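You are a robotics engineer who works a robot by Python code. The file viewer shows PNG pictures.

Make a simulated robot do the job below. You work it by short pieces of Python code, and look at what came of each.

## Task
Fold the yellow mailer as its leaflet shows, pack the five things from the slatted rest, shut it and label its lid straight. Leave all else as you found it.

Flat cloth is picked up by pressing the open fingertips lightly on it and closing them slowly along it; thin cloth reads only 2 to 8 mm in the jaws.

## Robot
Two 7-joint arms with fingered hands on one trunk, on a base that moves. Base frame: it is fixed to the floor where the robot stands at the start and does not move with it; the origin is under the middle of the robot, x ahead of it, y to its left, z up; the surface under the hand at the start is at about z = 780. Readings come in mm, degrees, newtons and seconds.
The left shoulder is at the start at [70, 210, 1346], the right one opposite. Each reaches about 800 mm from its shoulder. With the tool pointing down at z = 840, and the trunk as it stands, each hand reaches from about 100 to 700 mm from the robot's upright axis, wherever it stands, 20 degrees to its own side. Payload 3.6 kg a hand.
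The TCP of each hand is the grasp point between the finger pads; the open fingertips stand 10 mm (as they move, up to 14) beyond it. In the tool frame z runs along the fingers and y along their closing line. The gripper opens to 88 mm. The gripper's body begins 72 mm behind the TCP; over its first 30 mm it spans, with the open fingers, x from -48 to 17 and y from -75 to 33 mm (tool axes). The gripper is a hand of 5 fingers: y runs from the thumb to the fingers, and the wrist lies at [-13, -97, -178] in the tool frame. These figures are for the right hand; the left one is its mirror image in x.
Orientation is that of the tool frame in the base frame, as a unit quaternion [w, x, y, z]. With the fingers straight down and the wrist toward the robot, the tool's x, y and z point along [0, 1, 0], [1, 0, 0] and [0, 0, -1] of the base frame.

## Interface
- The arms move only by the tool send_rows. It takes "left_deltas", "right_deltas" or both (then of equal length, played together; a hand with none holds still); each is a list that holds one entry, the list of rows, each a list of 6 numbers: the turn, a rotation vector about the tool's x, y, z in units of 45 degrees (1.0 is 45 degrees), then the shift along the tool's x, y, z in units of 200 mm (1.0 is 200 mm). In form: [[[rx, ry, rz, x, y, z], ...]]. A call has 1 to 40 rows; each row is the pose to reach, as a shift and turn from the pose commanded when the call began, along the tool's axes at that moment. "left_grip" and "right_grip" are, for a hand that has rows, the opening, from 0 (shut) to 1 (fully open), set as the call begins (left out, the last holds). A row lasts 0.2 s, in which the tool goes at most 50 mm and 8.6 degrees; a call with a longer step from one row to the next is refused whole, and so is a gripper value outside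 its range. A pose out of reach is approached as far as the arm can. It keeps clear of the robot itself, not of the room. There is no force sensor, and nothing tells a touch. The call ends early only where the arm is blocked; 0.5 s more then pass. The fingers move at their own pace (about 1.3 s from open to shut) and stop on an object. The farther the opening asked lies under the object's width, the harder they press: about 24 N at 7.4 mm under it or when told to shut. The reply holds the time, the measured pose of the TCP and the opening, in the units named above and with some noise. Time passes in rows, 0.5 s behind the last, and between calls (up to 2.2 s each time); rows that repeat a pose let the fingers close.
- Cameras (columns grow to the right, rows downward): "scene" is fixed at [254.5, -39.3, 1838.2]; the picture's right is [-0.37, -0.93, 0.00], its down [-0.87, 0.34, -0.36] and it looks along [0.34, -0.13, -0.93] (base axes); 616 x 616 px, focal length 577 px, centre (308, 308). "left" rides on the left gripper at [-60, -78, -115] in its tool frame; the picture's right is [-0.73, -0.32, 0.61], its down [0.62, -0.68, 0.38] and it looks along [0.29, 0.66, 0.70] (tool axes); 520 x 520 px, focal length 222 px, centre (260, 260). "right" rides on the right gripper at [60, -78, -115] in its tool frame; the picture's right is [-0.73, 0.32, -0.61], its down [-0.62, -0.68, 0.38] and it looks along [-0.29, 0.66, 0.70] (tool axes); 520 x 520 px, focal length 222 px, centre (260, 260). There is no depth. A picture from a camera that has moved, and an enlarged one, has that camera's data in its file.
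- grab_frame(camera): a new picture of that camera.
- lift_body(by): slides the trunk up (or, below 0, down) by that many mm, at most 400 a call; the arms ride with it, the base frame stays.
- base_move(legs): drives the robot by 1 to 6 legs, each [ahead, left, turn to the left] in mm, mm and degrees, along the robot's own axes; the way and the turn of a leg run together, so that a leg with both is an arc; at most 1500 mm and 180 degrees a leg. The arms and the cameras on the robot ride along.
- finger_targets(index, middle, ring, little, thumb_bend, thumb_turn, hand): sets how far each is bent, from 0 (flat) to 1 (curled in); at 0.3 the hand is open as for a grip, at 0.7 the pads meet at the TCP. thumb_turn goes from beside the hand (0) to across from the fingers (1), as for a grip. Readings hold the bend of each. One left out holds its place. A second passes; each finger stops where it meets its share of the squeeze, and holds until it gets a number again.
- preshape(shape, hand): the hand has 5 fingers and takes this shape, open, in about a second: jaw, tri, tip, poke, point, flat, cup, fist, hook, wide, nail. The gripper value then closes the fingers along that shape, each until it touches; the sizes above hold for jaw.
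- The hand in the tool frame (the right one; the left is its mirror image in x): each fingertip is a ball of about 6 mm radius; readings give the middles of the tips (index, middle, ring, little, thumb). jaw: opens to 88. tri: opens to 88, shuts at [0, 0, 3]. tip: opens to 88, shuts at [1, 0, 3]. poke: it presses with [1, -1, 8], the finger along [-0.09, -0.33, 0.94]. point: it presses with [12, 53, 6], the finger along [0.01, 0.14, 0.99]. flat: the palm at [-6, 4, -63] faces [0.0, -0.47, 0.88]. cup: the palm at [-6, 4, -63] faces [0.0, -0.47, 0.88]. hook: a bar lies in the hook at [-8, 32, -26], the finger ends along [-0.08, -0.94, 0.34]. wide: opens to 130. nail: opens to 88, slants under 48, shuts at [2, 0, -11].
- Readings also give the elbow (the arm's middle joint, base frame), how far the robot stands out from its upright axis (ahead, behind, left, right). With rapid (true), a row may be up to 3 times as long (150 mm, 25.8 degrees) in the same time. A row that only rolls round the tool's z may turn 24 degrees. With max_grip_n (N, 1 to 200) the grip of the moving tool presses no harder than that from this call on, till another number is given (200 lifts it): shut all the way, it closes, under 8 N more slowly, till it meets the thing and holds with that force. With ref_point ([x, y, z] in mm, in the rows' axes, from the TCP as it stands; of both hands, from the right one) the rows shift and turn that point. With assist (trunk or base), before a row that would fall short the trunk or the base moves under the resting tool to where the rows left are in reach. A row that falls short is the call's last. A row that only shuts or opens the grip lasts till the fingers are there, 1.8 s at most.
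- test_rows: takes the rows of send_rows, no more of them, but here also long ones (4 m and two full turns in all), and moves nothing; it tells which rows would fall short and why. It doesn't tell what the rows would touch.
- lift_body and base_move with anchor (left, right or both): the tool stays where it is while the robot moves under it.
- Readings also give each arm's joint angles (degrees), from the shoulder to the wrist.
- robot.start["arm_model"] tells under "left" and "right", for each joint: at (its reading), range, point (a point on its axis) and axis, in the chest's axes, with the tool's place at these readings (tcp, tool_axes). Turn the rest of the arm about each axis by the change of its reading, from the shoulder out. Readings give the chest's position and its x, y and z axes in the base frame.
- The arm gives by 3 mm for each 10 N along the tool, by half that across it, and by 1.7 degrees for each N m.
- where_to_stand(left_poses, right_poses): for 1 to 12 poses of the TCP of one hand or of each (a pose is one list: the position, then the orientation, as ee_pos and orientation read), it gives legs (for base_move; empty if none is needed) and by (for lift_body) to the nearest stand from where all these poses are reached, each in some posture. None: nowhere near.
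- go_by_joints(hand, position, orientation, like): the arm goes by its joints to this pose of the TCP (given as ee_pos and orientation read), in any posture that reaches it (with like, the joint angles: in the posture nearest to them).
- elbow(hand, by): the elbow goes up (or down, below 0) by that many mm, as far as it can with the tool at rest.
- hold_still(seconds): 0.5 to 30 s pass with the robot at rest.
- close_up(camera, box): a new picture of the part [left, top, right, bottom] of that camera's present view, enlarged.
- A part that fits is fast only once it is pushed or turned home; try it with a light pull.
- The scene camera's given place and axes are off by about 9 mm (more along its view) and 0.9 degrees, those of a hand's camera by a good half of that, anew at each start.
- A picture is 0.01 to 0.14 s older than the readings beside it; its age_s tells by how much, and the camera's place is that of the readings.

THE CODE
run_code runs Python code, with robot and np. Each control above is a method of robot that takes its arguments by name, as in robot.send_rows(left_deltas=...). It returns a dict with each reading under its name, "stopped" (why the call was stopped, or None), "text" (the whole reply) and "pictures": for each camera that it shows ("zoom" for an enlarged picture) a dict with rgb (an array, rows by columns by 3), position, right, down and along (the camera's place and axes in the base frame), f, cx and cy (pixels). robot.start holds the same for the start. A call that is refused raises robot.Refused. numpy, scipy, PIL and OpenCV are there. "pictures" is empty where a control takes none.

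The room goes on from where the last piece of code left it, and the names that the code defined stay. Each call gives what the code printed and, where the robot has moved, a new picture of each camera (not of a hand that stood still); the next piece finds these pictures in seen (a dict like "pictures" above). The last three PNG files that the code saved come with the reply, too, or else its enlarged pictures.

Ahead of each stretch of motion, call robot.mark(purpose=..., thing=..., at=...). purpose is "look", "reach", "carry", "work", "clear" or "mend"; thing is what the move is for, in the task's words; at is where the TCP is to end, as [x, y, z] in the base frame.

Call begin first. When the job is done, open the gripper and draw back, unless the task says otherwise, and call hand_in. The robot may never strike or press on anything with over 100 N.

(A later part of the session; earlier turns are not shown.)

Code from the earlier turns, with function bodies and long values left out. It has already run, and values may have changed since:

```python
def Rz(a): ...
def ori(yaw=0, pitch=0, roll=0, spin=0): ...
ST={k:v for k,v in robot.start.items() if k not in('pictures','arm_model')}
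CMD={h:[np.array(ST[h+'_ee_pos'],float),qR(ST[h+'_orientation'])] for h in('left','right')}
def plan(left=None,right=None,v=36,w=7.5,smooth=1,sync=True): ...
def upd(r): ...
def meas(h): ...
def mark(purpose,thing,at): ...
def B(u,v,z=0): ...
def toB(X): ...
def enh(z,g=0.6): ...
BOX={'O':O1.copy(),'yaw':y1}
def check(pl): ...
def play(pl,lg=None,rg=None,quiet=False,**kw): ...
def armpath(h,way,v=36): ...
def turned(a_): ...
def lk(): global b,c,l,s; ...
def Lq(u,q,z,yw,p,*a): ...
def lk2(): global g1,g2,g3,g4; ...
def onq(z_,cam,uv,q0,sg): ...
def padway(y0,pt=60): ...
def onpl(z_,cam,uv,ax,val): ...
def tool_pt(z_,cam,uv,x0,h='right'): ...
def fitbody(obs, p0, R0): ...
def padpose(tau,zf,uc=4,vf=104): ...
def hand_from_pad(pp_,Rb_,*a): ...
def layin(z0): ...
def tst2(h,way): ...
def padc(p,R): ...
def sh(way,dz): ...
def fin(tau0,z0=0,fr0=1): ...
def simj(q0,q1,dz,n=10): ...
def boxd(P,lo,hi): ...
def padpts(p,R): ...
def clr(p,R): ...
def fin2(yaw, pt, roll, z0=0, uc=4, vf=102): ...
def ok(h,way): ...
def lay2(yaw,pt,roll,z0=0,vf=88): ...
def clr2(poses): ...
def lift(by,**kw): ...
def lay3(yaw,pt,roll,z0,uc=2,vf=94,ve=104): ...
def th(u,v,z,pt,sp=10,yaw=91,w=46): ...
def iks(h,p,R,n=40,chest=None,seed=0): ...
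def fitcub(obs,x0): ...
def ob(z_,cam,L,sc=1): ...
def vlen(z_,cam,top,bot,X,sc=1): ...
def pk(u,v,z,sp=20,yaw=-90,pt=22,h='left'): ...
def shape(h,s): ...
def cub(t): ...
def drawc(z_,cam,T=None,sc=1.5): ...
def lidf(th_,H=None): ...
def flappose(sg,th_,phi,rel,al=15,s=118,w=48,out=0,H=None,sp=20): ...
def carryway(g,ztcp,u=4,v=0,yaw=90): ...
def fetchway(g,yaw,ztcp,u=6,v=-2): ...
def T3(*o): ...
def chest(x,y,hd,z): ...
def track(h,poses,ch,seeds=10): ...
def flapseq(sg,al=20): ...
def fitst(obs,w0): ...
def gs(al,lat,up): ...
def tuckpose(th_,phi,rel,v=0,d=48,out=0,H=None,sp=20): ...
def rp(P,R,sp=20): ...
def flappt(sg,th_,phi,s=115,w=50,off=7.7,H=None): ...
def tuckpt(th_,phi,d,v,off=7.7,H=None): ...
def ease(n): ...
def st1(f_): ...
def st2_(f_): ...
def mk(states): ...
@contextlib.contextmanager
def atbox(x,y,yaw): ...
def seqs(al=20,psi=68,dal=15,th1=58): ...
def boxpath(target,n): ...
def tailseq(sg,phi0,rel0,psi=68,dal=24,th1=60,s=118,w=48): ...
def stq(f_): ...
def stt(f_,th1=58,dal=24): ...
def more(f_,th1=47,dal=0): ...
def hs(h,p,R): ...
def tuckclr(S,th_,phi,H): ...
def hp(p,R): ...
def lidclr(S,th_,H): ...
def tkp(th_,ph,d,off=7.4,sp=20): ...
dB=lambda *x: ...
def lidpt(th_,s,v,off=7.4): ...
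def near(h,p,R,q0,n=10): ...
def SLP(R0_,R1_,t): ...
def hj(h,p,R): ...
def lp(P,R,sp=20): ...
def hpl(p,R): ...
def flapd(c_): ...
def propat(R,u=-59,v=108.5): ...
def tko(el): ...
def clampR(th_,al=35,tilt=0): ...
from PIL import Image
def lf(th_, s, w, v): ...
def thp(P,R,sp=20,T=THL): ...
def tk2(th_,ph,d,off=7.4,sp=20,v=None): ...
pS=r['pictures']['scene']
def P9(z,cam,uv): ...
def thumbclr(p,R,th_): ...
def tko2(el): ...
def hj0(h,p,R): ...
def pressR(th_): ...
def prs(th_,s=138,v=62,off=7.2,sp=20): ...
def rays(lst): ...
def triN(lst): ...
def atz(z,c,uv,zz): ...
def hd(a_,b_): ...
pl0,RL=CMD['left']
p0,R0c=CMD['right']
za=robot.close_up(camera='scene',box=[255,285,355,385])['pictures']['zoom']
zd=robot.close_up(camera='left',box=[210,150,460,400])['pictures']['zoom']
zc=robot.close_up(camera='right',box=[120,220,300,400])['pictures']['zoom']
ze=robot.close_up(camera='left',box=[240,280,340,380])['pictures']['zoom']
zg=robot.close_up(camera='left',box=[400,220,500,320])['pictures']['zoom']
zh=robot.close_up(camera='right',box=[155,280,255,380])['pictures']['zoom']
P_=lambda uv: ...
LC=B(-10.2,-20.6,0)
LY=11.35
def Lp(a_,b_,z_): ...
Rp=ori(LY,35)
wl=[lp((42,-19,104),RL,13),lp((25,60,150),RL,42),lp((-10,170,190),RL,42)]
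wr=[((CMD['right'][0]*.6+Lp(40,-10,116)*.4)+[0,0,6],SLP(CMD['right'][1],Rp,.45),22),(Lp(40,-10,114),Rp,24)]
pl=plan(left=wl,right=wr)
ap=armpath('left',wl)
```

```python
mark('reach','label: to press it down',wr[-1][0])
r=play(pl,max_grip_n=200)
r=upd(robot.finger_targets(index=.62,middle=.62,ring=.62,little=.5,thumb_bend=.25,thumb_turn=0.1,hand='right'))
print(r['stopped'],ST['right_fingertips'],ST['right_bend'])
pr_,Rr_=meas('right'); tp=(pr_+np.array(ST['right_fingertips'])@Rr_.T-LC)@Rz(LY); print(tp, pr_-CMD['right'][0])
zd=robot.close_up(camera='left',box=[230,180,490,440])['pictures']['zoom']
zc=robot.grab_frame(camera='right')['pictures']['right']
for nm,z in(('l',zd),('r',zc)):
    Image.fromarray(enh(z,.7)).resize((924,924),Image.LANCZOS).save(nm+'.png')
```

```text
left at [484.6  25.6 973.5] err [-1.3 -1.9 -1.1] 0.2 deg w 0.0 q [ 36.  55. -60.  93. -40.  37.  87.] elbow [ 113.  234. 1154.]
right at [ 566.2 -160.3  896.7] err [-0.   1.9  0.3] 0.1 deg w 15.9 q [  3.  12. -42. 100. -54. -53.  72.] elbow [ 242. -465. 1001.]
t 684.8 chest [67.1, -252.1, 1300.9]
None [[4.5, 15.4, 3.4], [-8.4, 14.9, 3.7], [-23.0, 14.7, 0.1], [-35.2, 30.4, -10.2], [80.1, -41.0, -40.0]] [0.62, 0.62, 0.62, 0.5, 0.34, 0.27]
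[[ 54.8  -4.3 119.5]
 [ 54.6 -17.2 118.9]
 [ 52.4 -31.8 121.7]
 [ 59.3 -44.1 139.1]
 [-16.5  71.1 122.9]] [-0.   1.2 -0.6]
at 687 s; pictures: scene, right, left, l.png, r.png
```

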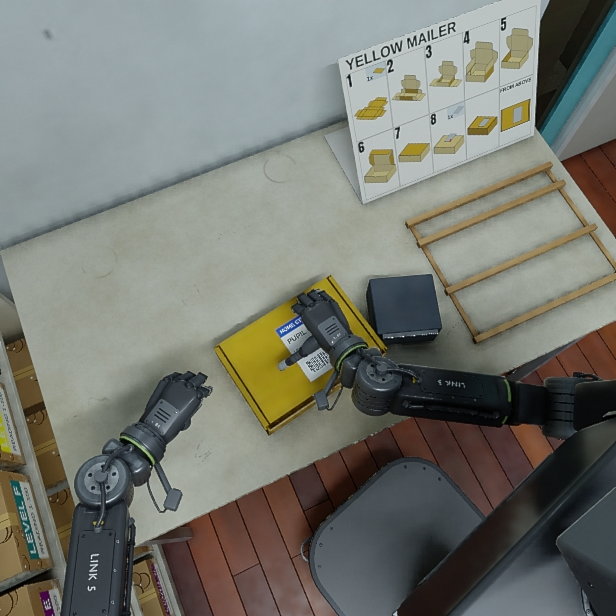

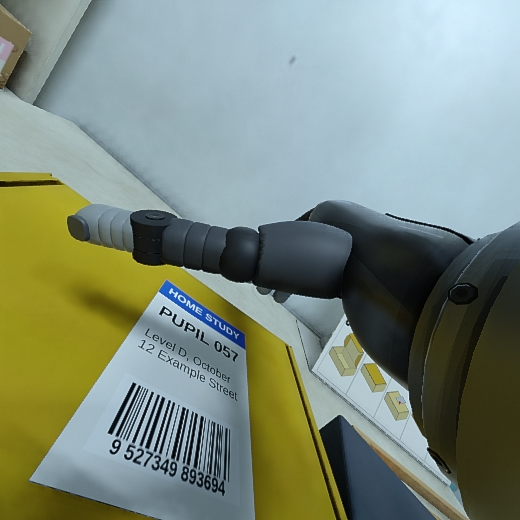

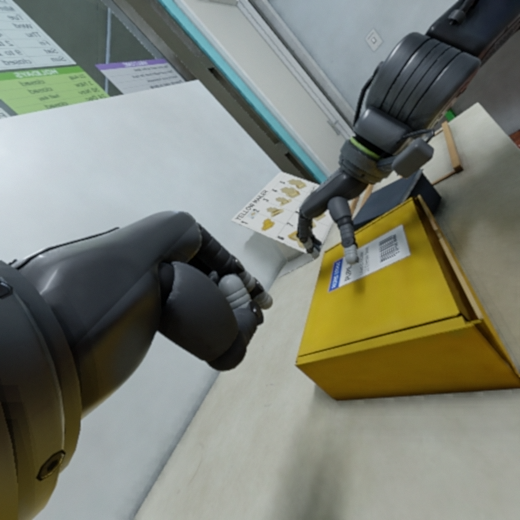

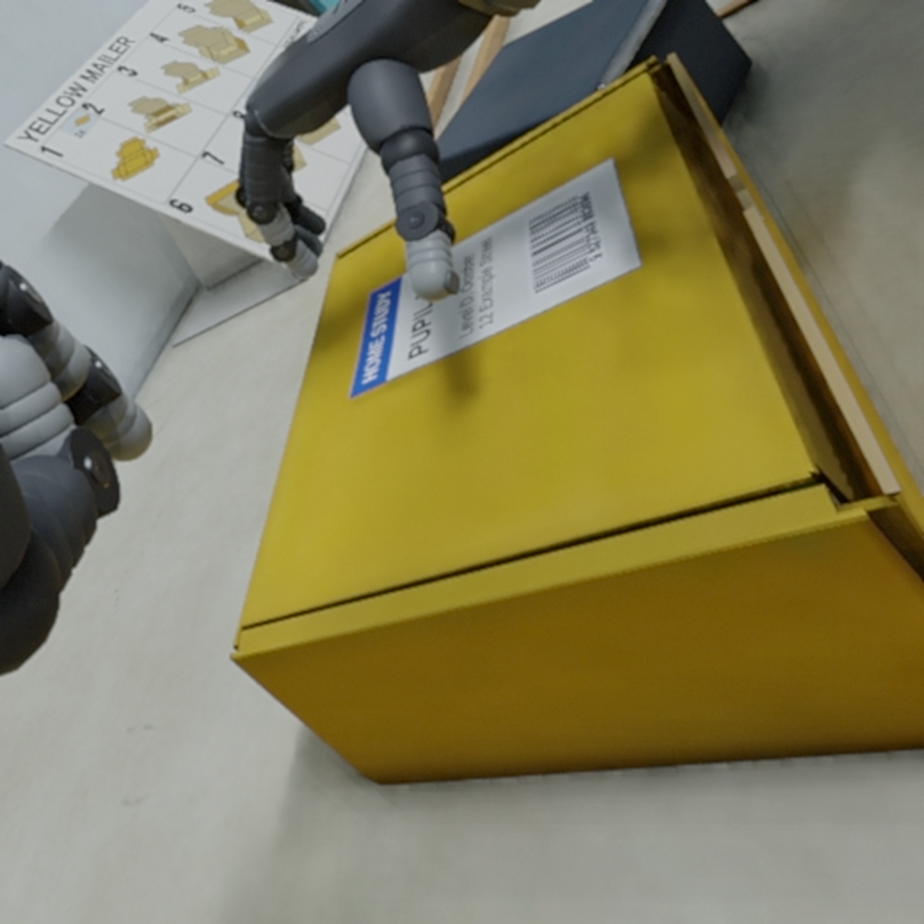

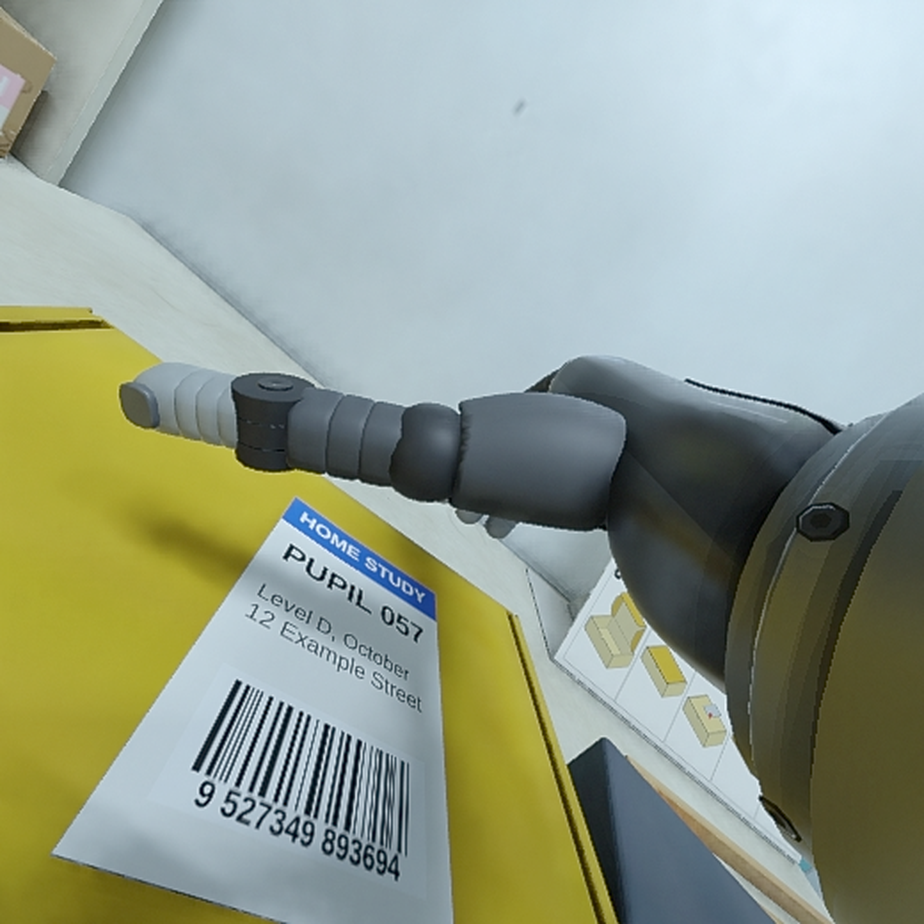

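```python
T3=np.array([-9,15,2.4]); Rp=ori(LY,30,4.5)
print([(Rp@(np.array(t)-T3)).round(1) for t in ST['right_fingertips']])
def pat(a_,b_,z_): return (Lp(a_,b_,z_)-Rp@T3,Rp)
p0,R0c=CMD['right']
first=[((p0+pat(48,-18,108)[0])/2,SLP(R0c,Rp,.6)),pat(48,-18,98),pat(48,-18,87),pat(48,-18,79),pat(48,-18,76)]
pl={'right':first}; check(pl)
mark('work','label: press it down all over',first[-1][0])
r=play(pl)
pr_,Rr_=meas('right'); tp=(pr_+np.array(ST['right_fingertips'])@Rr_.T-LC)@Rz(LY); print(tp,ST['right_fingertips'],ST['right_bend'])
zd=robot.close_up(camera='left',box=[300,190,430,320])['pictures']['zoom']
zc=robot.close_up(camera='right',box=[60,220,320,480])['pictures']['zoom']
for nm,z in(('l',zd),('r',zc)):
    Image.fromarray(enh(z,.7)).resize((924,924),Image.LANCZOS).save(nm+'.png')
```

```text
[array([-2.4, 13.3,  0.3]), array([ 0.4,  0.8, -1.1]), array([  1.9, -14. ,   0.9]), array([ 13.3, -25. ,  16.8]), array([-88.5,  69.4,  14.7])]
right at [ 557.3 -163.9  860.9] err [-2.4 -1.2  7.3] 0.8 deg w 98.8 q [  2.  13. -41.  96. -50. -48.  75.] elbow [ 240. -472. 1002.]
t 688.9 chest [62.9, -253.5, 1301.4]
[[ 45.7  -5.1  83.7]
 [ 46.6 -18.8  83.5]
 [ 44.5 -32.8  84.5]
 [ 52.7 -46.6 100.1]
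 [-31.1  73.8 116.7]] [[4.5, 15.4, 3.4], [-9.2, 16.0, 3.0], [-23.0, 14.7, 0.1], [-36.2, 29.6, -10.1], [88.3, -33.5, -58.3]] [0.62, 0.62, 0.62, 0.49, 0.34, 0.1]
at 689 s; pictures: scene, right, l.png, r.png
```

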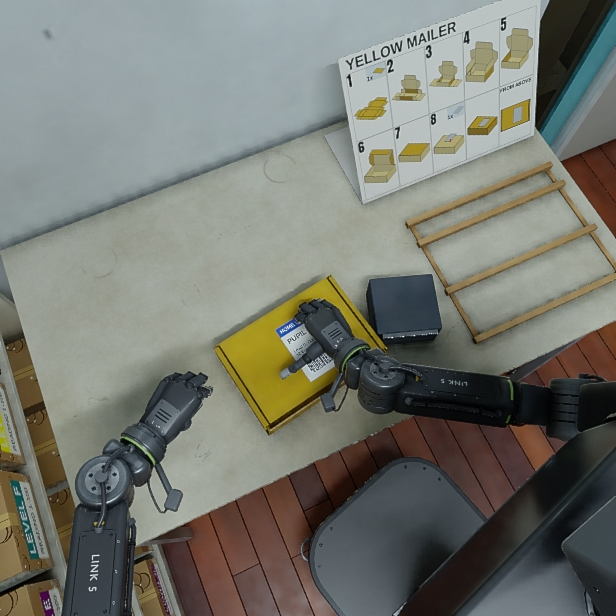

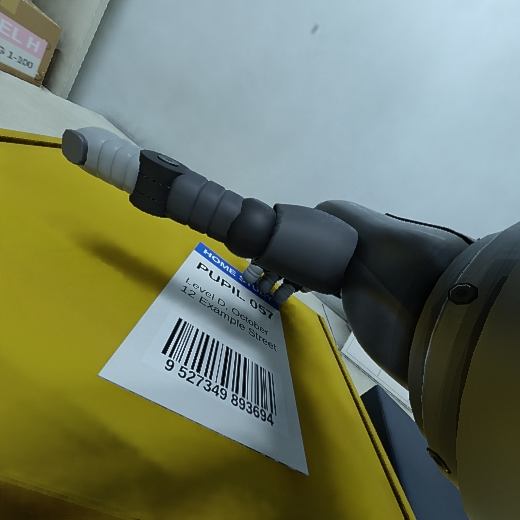

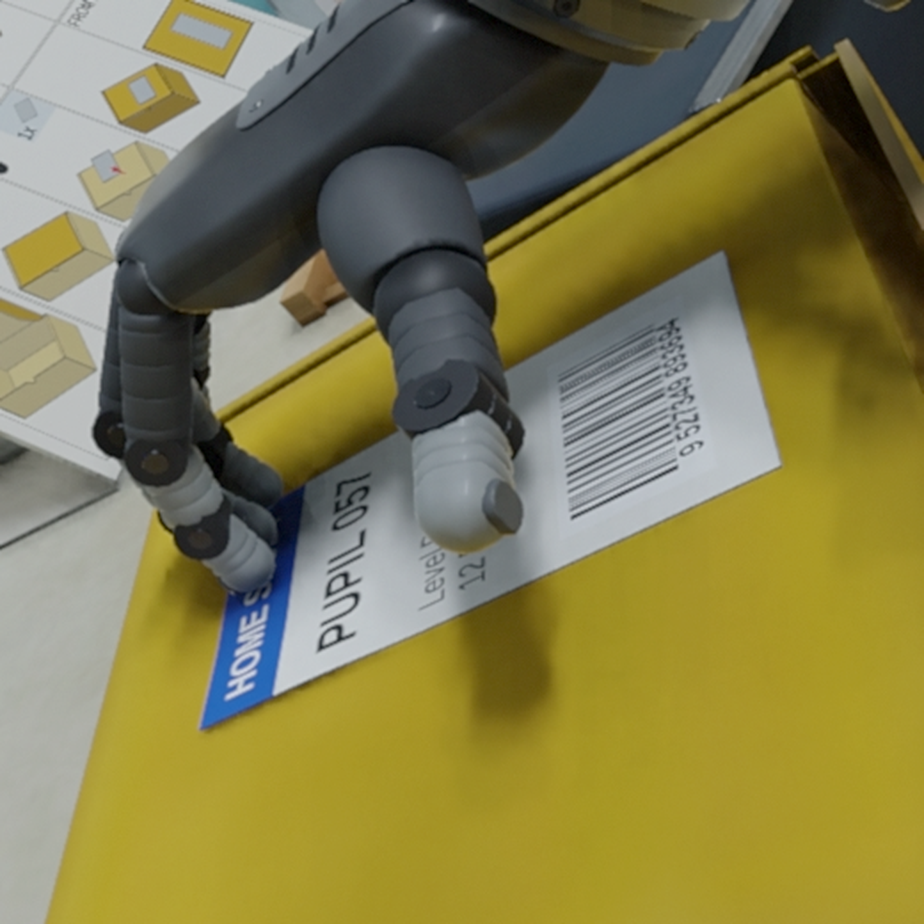

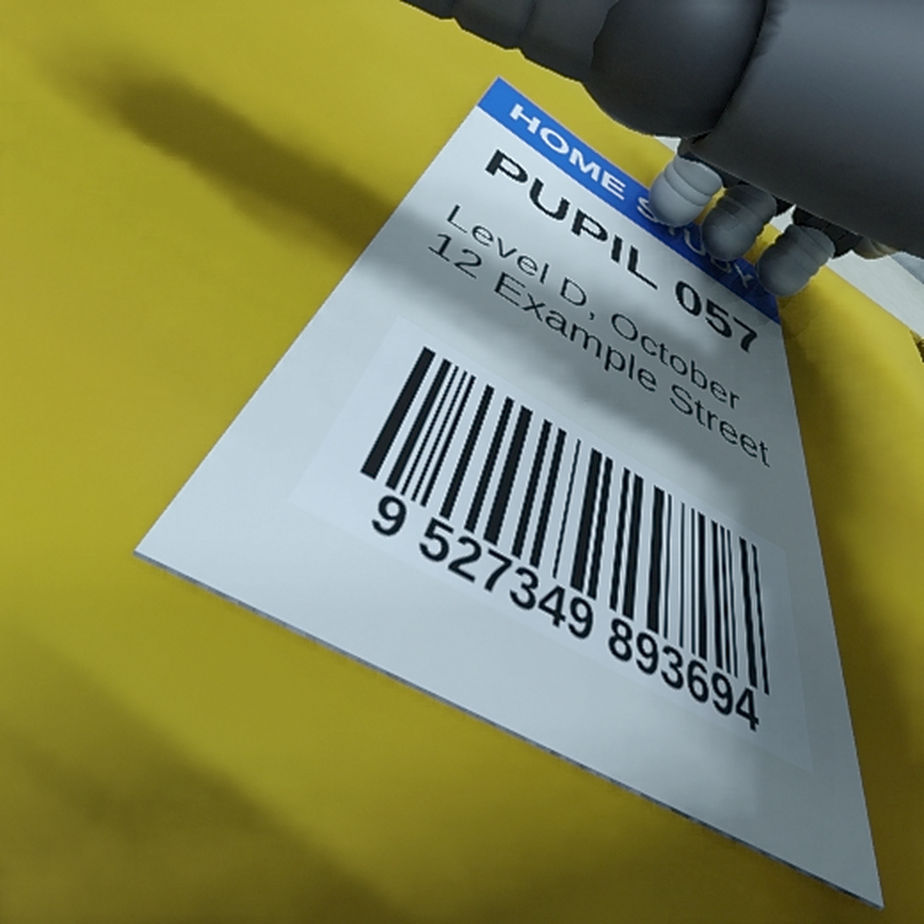

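```python
r=upd(robot.finger_targets(middle=.598,ring=.634,hand='right'))
pr_,Rr_=meas('right'); tp=(pr_+np.array(ST['right_fingertips'])@Rr_.T-LC)@Rz(LY); print(tp[:3],ST['right_fingertips'][:3],ST['right_bend'])
spots=[(49,-18),(49,19),(17,19),(17,-18),(-14,-18),(-14,19),(-46,19),(-46,-18)]
seq=[]
for (a0_,b0_),(a1_,b1_) in zip(spots[:-1],spots[1:]):
    seq+=[pat(a0_,b0_,91),pat(a0_+.75*(a1_-a0_),b0_+.75*(b1_-b0_),95),pat(a1_,b1_,89),pat(a1_,b1_,77.5),pat(a1_,b1_,77)]
pl={'right':seq}; check(pl); print(len(seq))
r=play(pl)
pr_,Rr_=meas('right'); tp=(pr_+np.array(ST['right_fingertips'])@Rr_.T-LC)@Rz(LY); print(tp[:3],ST['right_fingertips'][:3])
zd=robot.close_up(camera='left',box=[300,190,430,320])['pictures']['zoom']
zc=robot.close_up(camera='right',box=[60,160,380,480])['pictures']['zoom']
za=robot.close_up(camera='scene',box=[205,260,395,450])['pictures']['zoom']
for nm,z in(('l',zd),('r',zc),('s',za)):
    Image.fromarray(enh(z,.7)).resize((924,924),Image.LANCZOS).save(nm+'.png')
```

```text
[[ 44.5  -3.8  80.5]
 [ 48.3 -16.6  82. ]
 [ 44.6 -32.1  80.4]] [[5.3, 14.1, 3.3], [-7.5, 18.1, 3.0], [-22.9, 14.1, 1.4]] [0.62, 0.59, 0.62, 0.49, 0.34, 0.1]
35
right at [ 465.5 -181.5  860. ] err [-2.  -0.3  5.4] 0.6 deg w 98.5 q [-11.  16. -46. 107. -60. -53.  79.] elbow [ 180. -505. 1002.]
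t 698.1 chest [64.0, -251.4, 1302.0]
[[-48.9  -3.5  82.3]
 [-45.8 -17.7  83. ]
 [-47.7 -31.7  82.9]] [[5.3, 14.1, 3.3], [-8.9, 17.2, 3.2], [-22.8, 15.4, 1.3]]
at 698 s; pictures: scene, right, l.png, r.png, s.png
```

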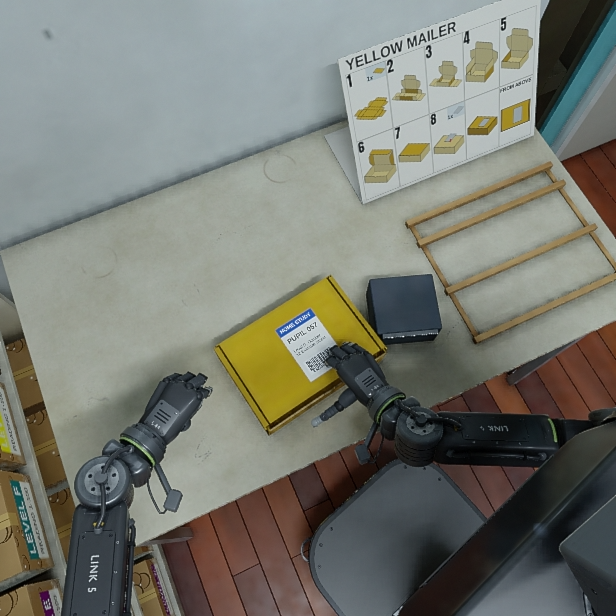

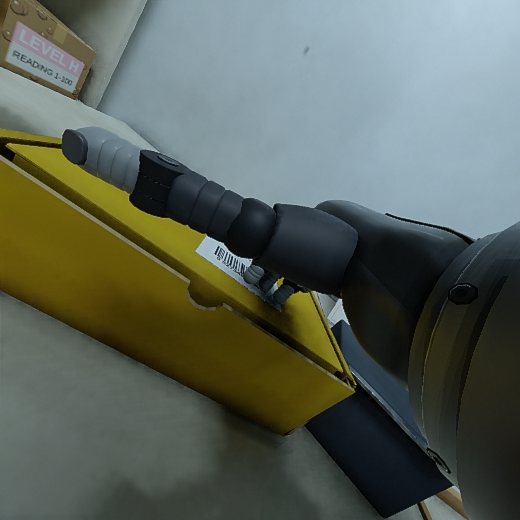

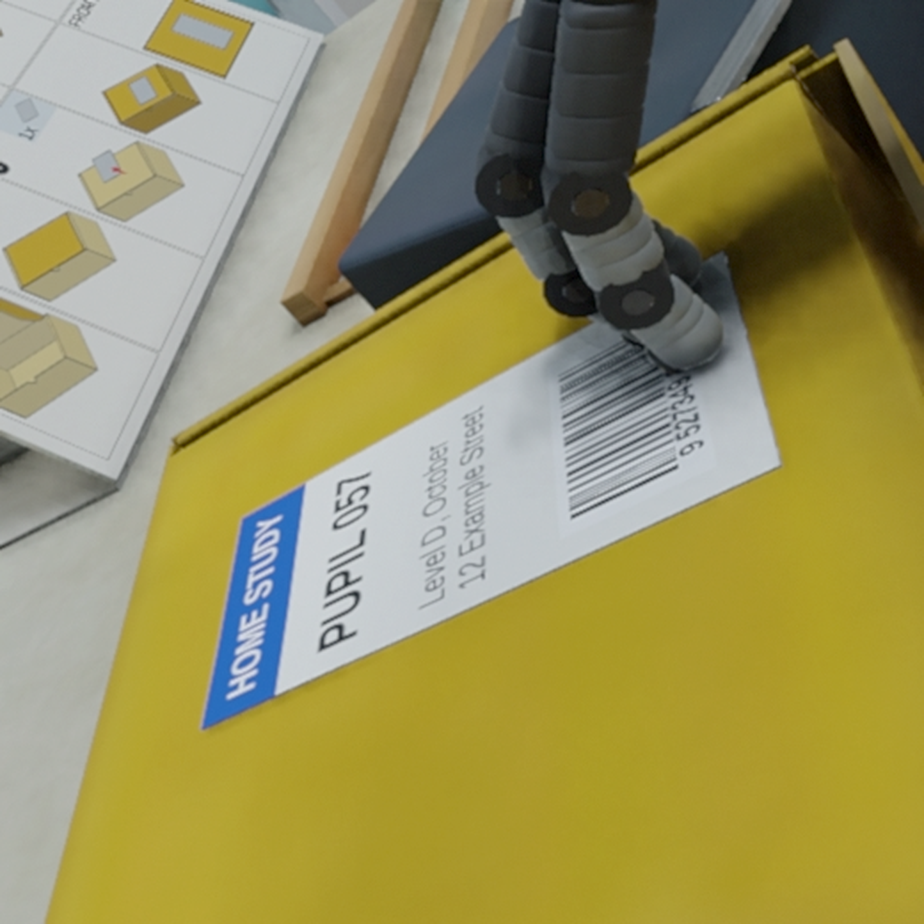

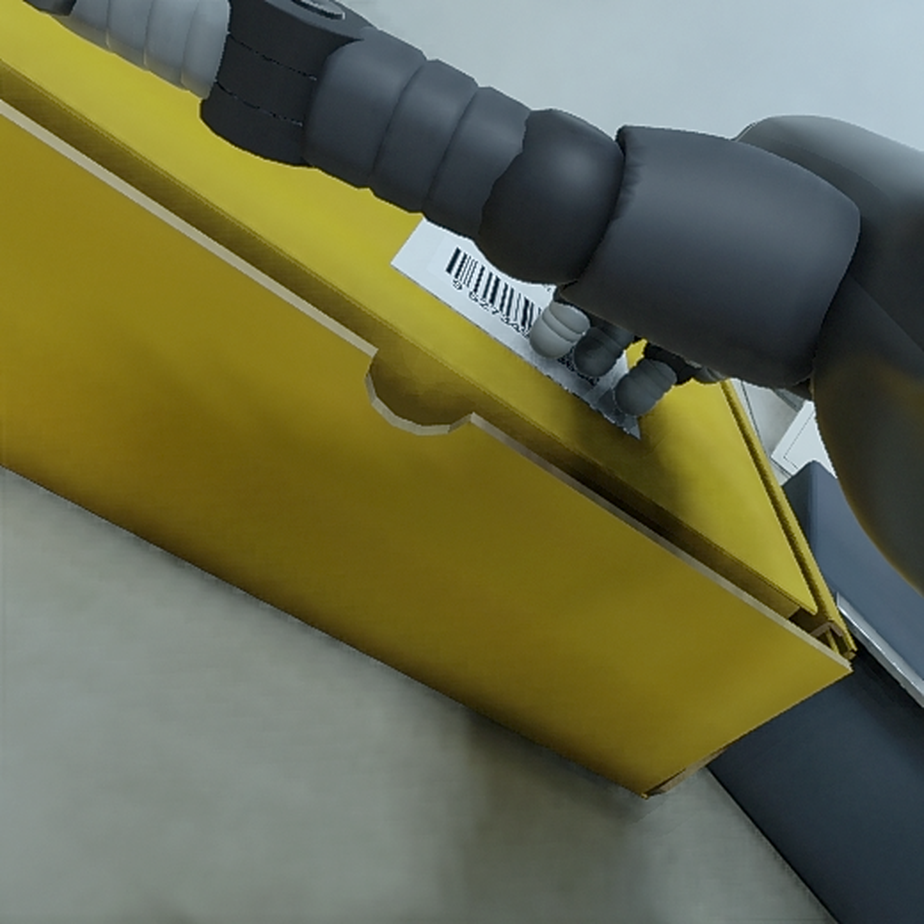

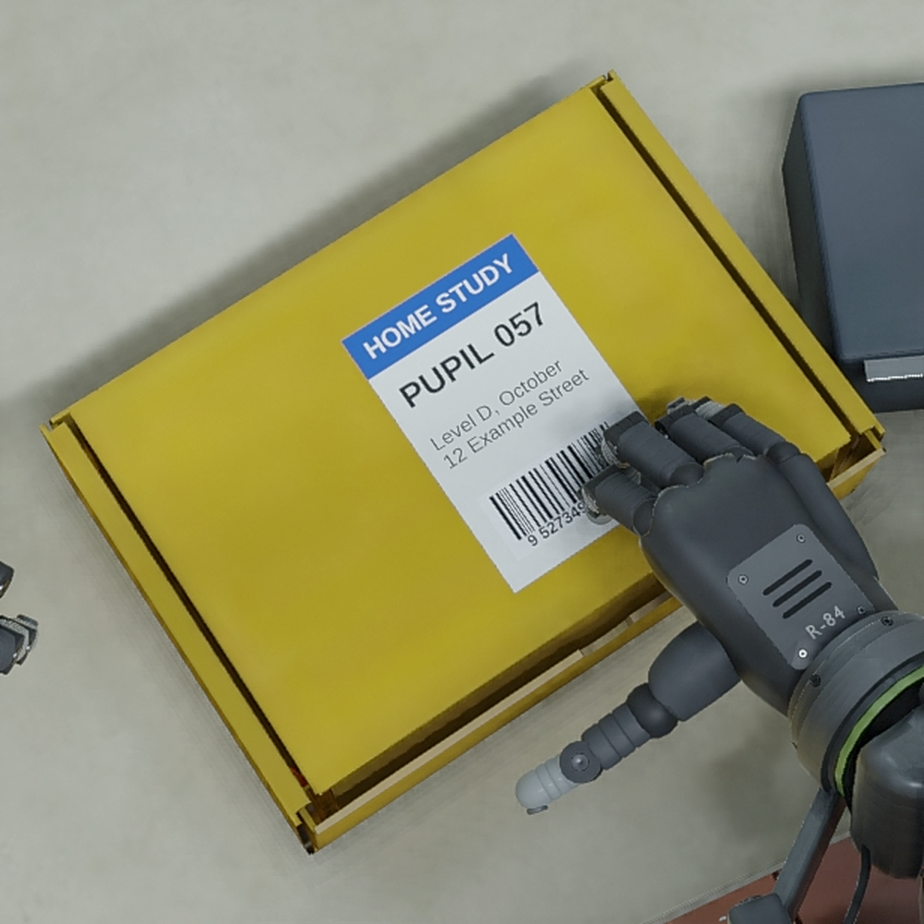

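```python
zs1=robot.close_up(camera='scene',box=[250,400,295,445])['pictures']['zoom']
zl1=robot.close_up(camera='left',box=[420,290,520,400])['pictures']['zoom']
zr1=robot.close_up(camera='right',box=[270,350,380,460])['pictures']['zoom']
for nm,z in(('l',zl1),('r',zr1),('s',zs1)):
    print(z['rgb'].shape)
    Image.fromarray(enh(z,.6)).resize((int(924*z['rgb'].shape[1]/max(z['rgb'].shape[:2])),int(924*z['rgb'].shape[0]/max(z['rgb'].shape[:2]))),Image.LANCZOS).save(nm+'.png')
oc=[atz(za,'scene',uv,860) for uv in[(40,429),(613,71),(884,429),(297,826)]]
cen=np.mean(oc,0); yw=np.mean([hd(oc[1],oc[0])-90,hd(oc[2],oc[3])-90]); print(cen,yw,hd(oc[3],oc[0]),hd(oc[2],oc[1]))
BOX['O']=np.array([cen[0],cen[1],782.4]); BOX['yaw']=yw
print('outer',toB(np.array(oc)))
print('front top (scene)',toB(np.array([atz(za,'scene',uv,858) for uv in[(316,829),(885,450),(581,653)]])))
print('front top (right cam)',toB(np.array([atz(zc,'right',uv,858) for uv in[(0,104),(376,354),(473,416),(850,668)]])))
print('front bottom (right cam)',toB(np.array([atz(zc,'right',uv,780.5) for uv in[(0,466),(646,797)]])))
print('label',toB(np.array([atz(za,'scene',uv,859) for uv in[(342,341),(513,233),(514,593)]])))
pr_,Rr_=meas('right'); print(toB(pr_+np.array(ST['right_fingertips'])@Rr_.T)); print([toB(pr_+Rr_@np.array(t)) for t in[(0,-50,1),(0,-40,2),(0,-33,2)]])
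```

```text
(520, 520, 3)
(520, 520, 3)
(616, 616, 3)
[ 524.5 -139.9  860. ] 11.70162547577113 11.740726229944384 11.721078541606401
outer [[  85.7  126.    77.6]
 [  85.3 -126.    77.6]
 [ -85.3 -126.    77.6]
 [ -85.7  125.9   77.6]]
front top (scene) [[ -89.9  121.    75.6]
 [ -91.5 -122.1   75.6]
 [ -90.8   10.8   75.6]]
front top (right cam) [[ -90.    80.8   75.6]
 [ -90.5   11.4   75.6]
 [ -89.9  -10.5   75.6]
 [ -91.  -120.4   75.6]]
front bottom (right cam) [[ -82.3   57.1   -1.9]
 [ -81.9 -127.    -1.9]]
label [[ 52.9  17.5  76.6]
 [ 52.7 -58.   76.6]
 [-60.   18.3  76.6]]
[[ -52.6  -23.3   82.3]
 [ -49.5  -37.5   83. ]
 [ -51.6  -51.5   82.9]
 [ -44.7  -65.7   99. ]
 [-127.6   55.3  116.3]]
[array([-108.8,  -28.5,   51.4]), array([-99.7, -28.5,  55.6]), array([-93.7, -28.5,  59.1])]
at 698 s; pictures: l.png, r.png, s.png
```

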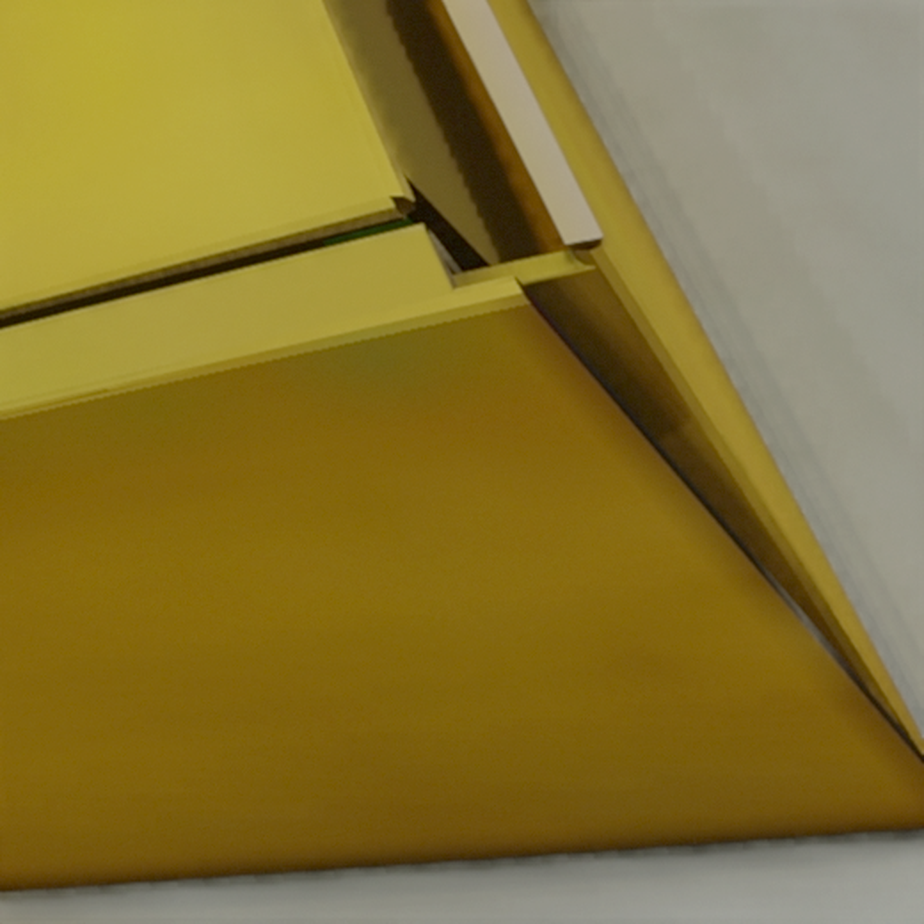

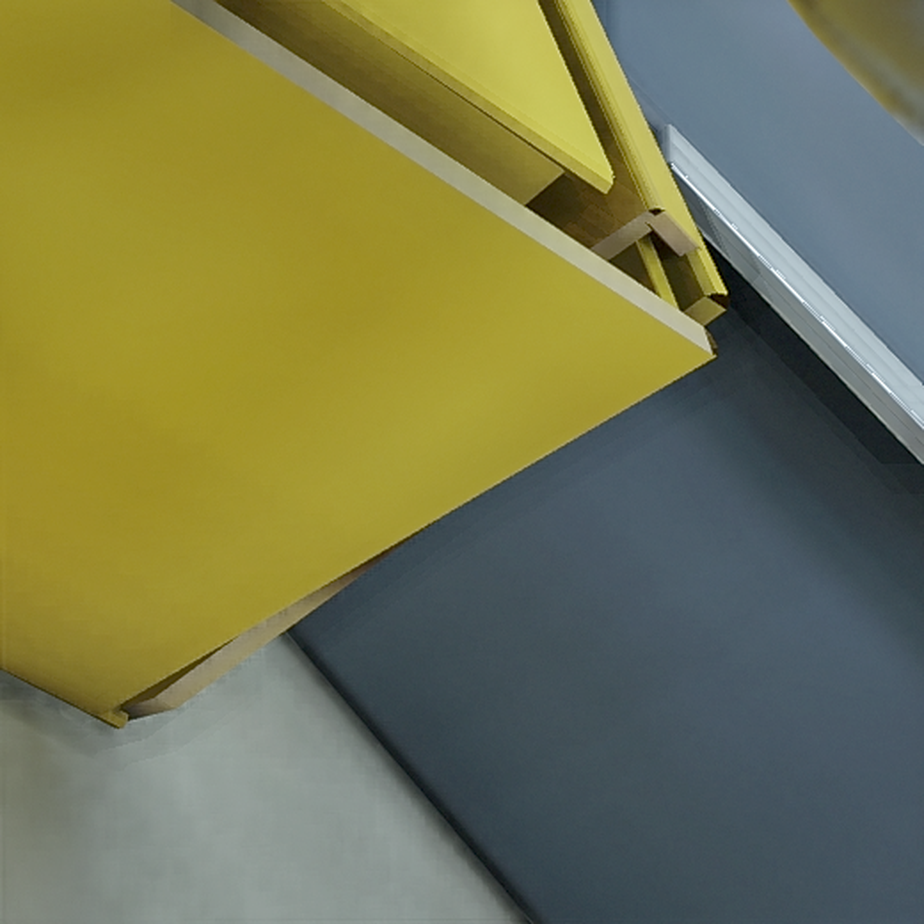

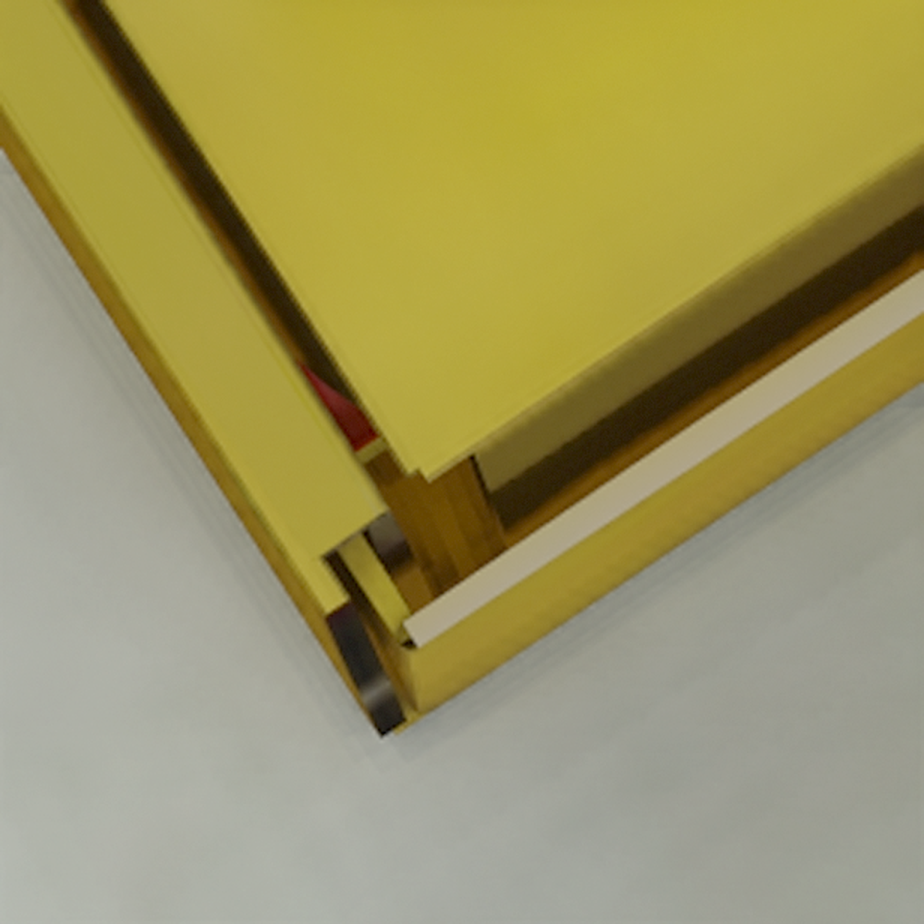

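```python
mark('work','yellow mailer: press its front wall in against the tuck flap',CMD['right'][0])
r=upd(robot.finger_targets(thumb_bend=.32,thumb_turn=1.0,hand='right'))
pr_,Rr_=meas('right'); print(toB(pr_+np.array(ST['right_fingertips'])@Rr_.T)[4],ST['right_fingertips'][4],ST['right_bend'])
r=upd(robot.finger_targets(thumb_bend=.54,hand='right'))
pr_,Rr_=meas('right'); print(toB(pr_+np.array(ST['right_fingertips'])@Rr_.T),ST['right_fingertips'][4],ST['right_bend'])
zs1=robot.close_up(camera='scene',box=[205,260,395,450])['pictures']['zoom']
zl1=robot.close_up(camera='left',box=[420,290,520,400])['pictures']['zoom']
zr1=robot.close_up(camera='right',box=[60,160,380,480])['pictures']['zoom']
for nm,z in(('l',zl1),('r',zr1),('s',zs1)):
    Image.fromarray(enh(z,.6)).resize((924,924),Image.LANCZOS).save(nm+'.png')
```

```text
[-114.    13.7   62.4] [44.8, -48.9, -9.0] [0.63, 0.59, 0.6, 0.5, 0.35, 0.63]
[[-52.6 -25.1  82.2]
 [-50.  -35.2  83.1]
 [-58.4 -51.8  83. ]
 [-44.6 -66.  100.1]
 [-80.4 -33.4  66.1]] [-4.4, -17.8, 2.8] [0.62, 0.6, 0.69, 0.5, 0.62, 1.0]
at 701 s; pictures: scene, right, l.png, r.png, s.png
```

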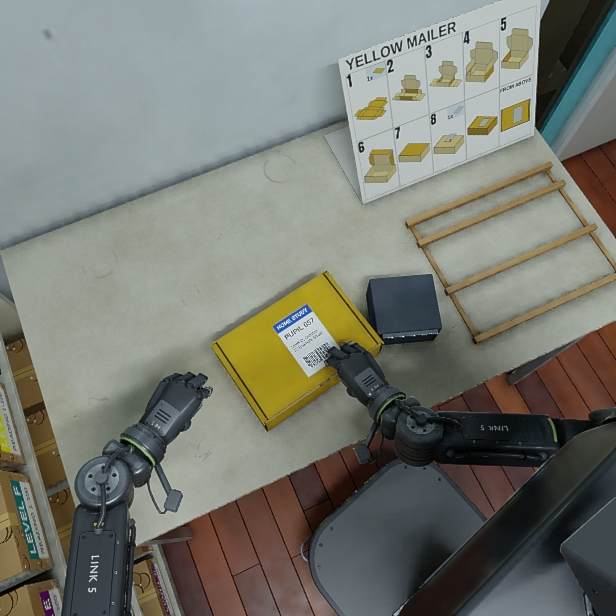

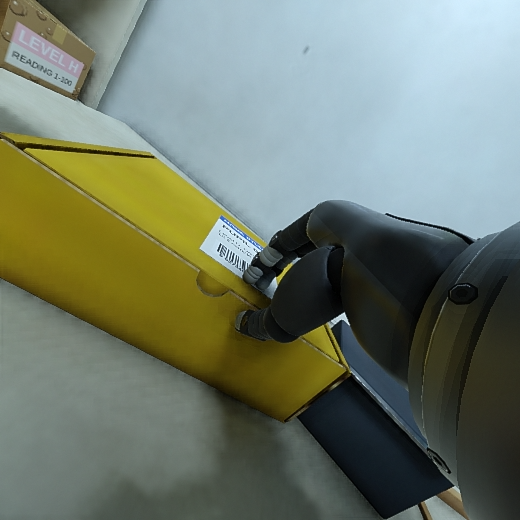

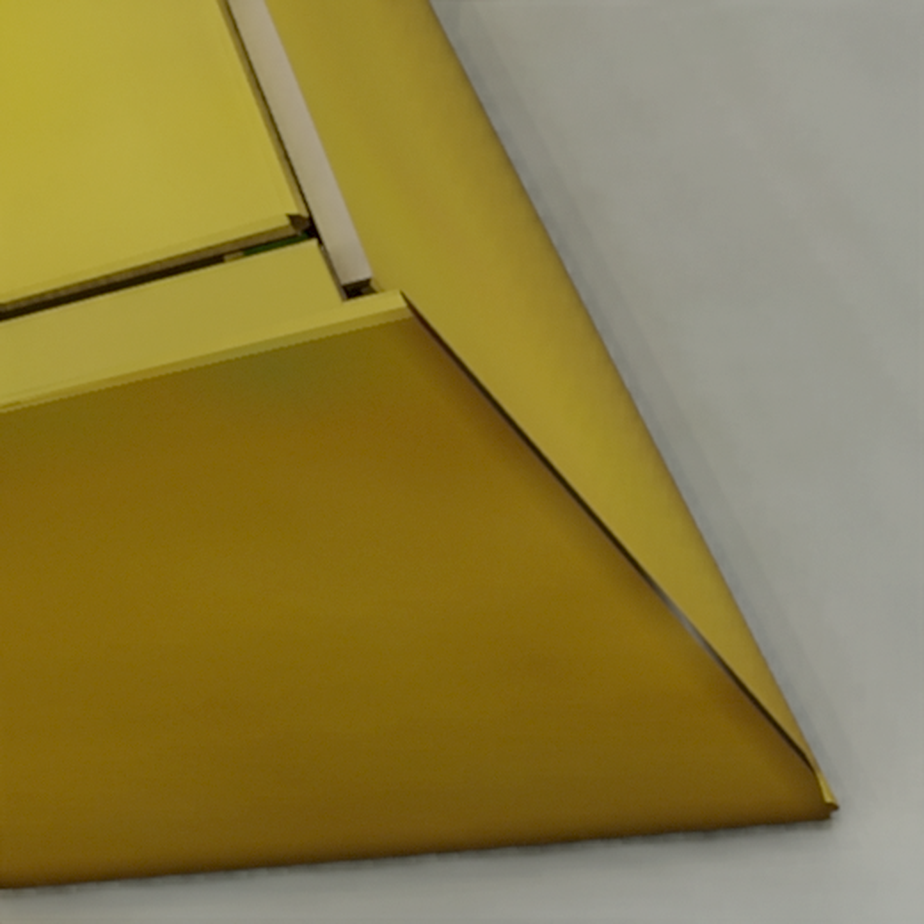

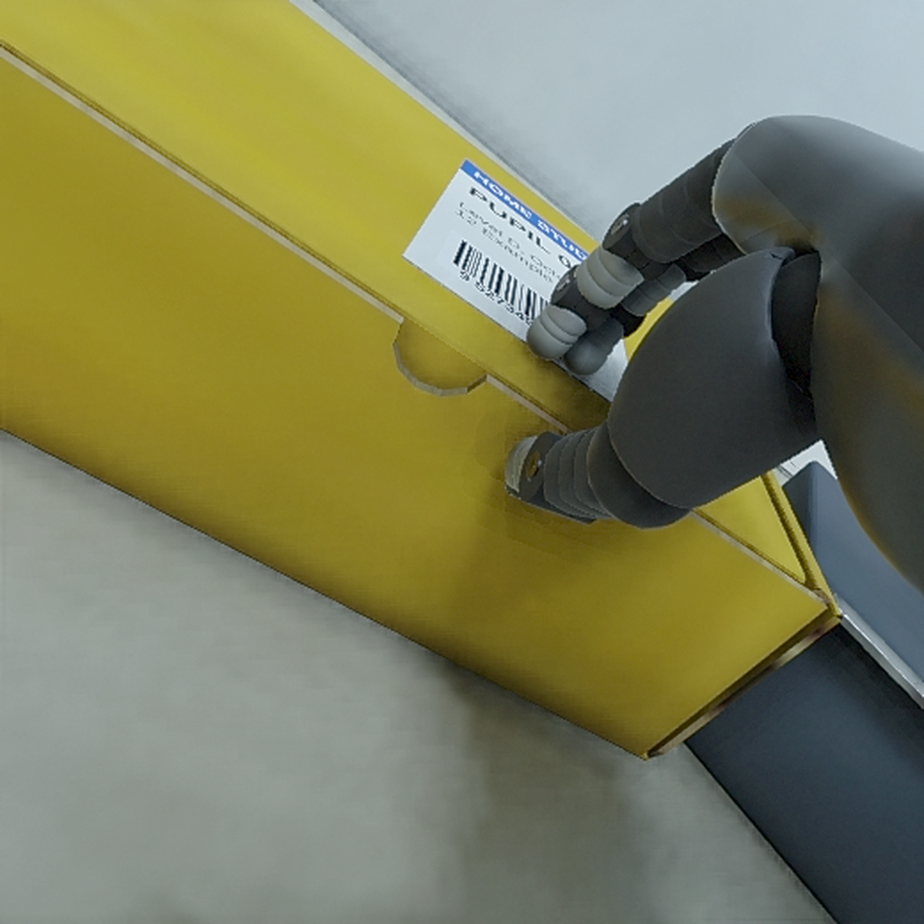

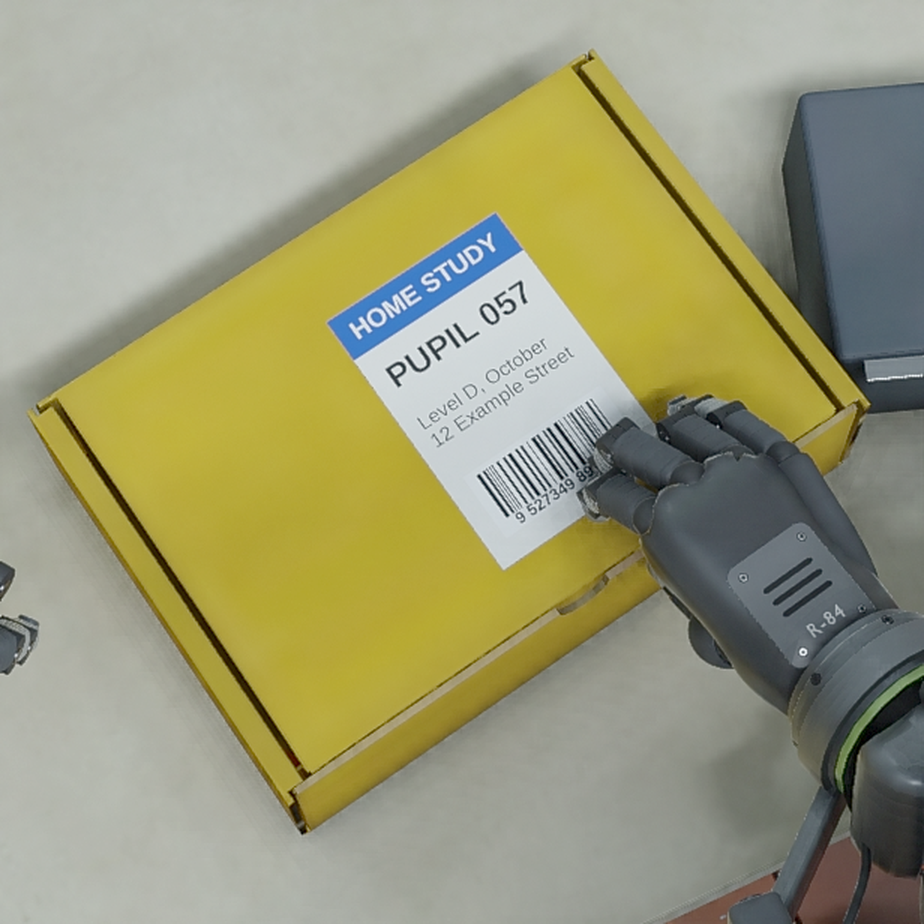

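```python
mark('clear','yellow mailer',CMD['right'][0])
r=upd(robot.finger_targets(thumb_bend=.3,hand='right'))
pr_,Rr_=meas('right'); print(toB(pr_+np.array(ST['right_fingertips'])@Rr_.T),ST['right_fingertips'][4],ST['right_bend'])
zs1=robot.close_up(camera='scene',box=[205,260,395,450])['pictures']['zoom']
zl1=robot.close_up(camera='left',box=[420,290,520,400])['pictures']['zoom']
for nm,z in(('l',zl1),('s',zs1)):
    Image.fromarray(enh(z,.6)).resize((924,924),Image.LANCZOS).save(nm+'.png')
```

```text
[[ -53.4  -23.9   80.8]
 [ -50.4  -34.9   83. ]
 [ -53.7  -53.6   82.3]
 [ -45.1  -65.8   99.9]
 [-113.3  -30.3   50.1]] [-1.6, -53.9, 0.1] [0.63, 0.6, 0.62, 0.5, 0.33, 0.98]
at 703 s; pictures: scene, right, l.png, s.png
```

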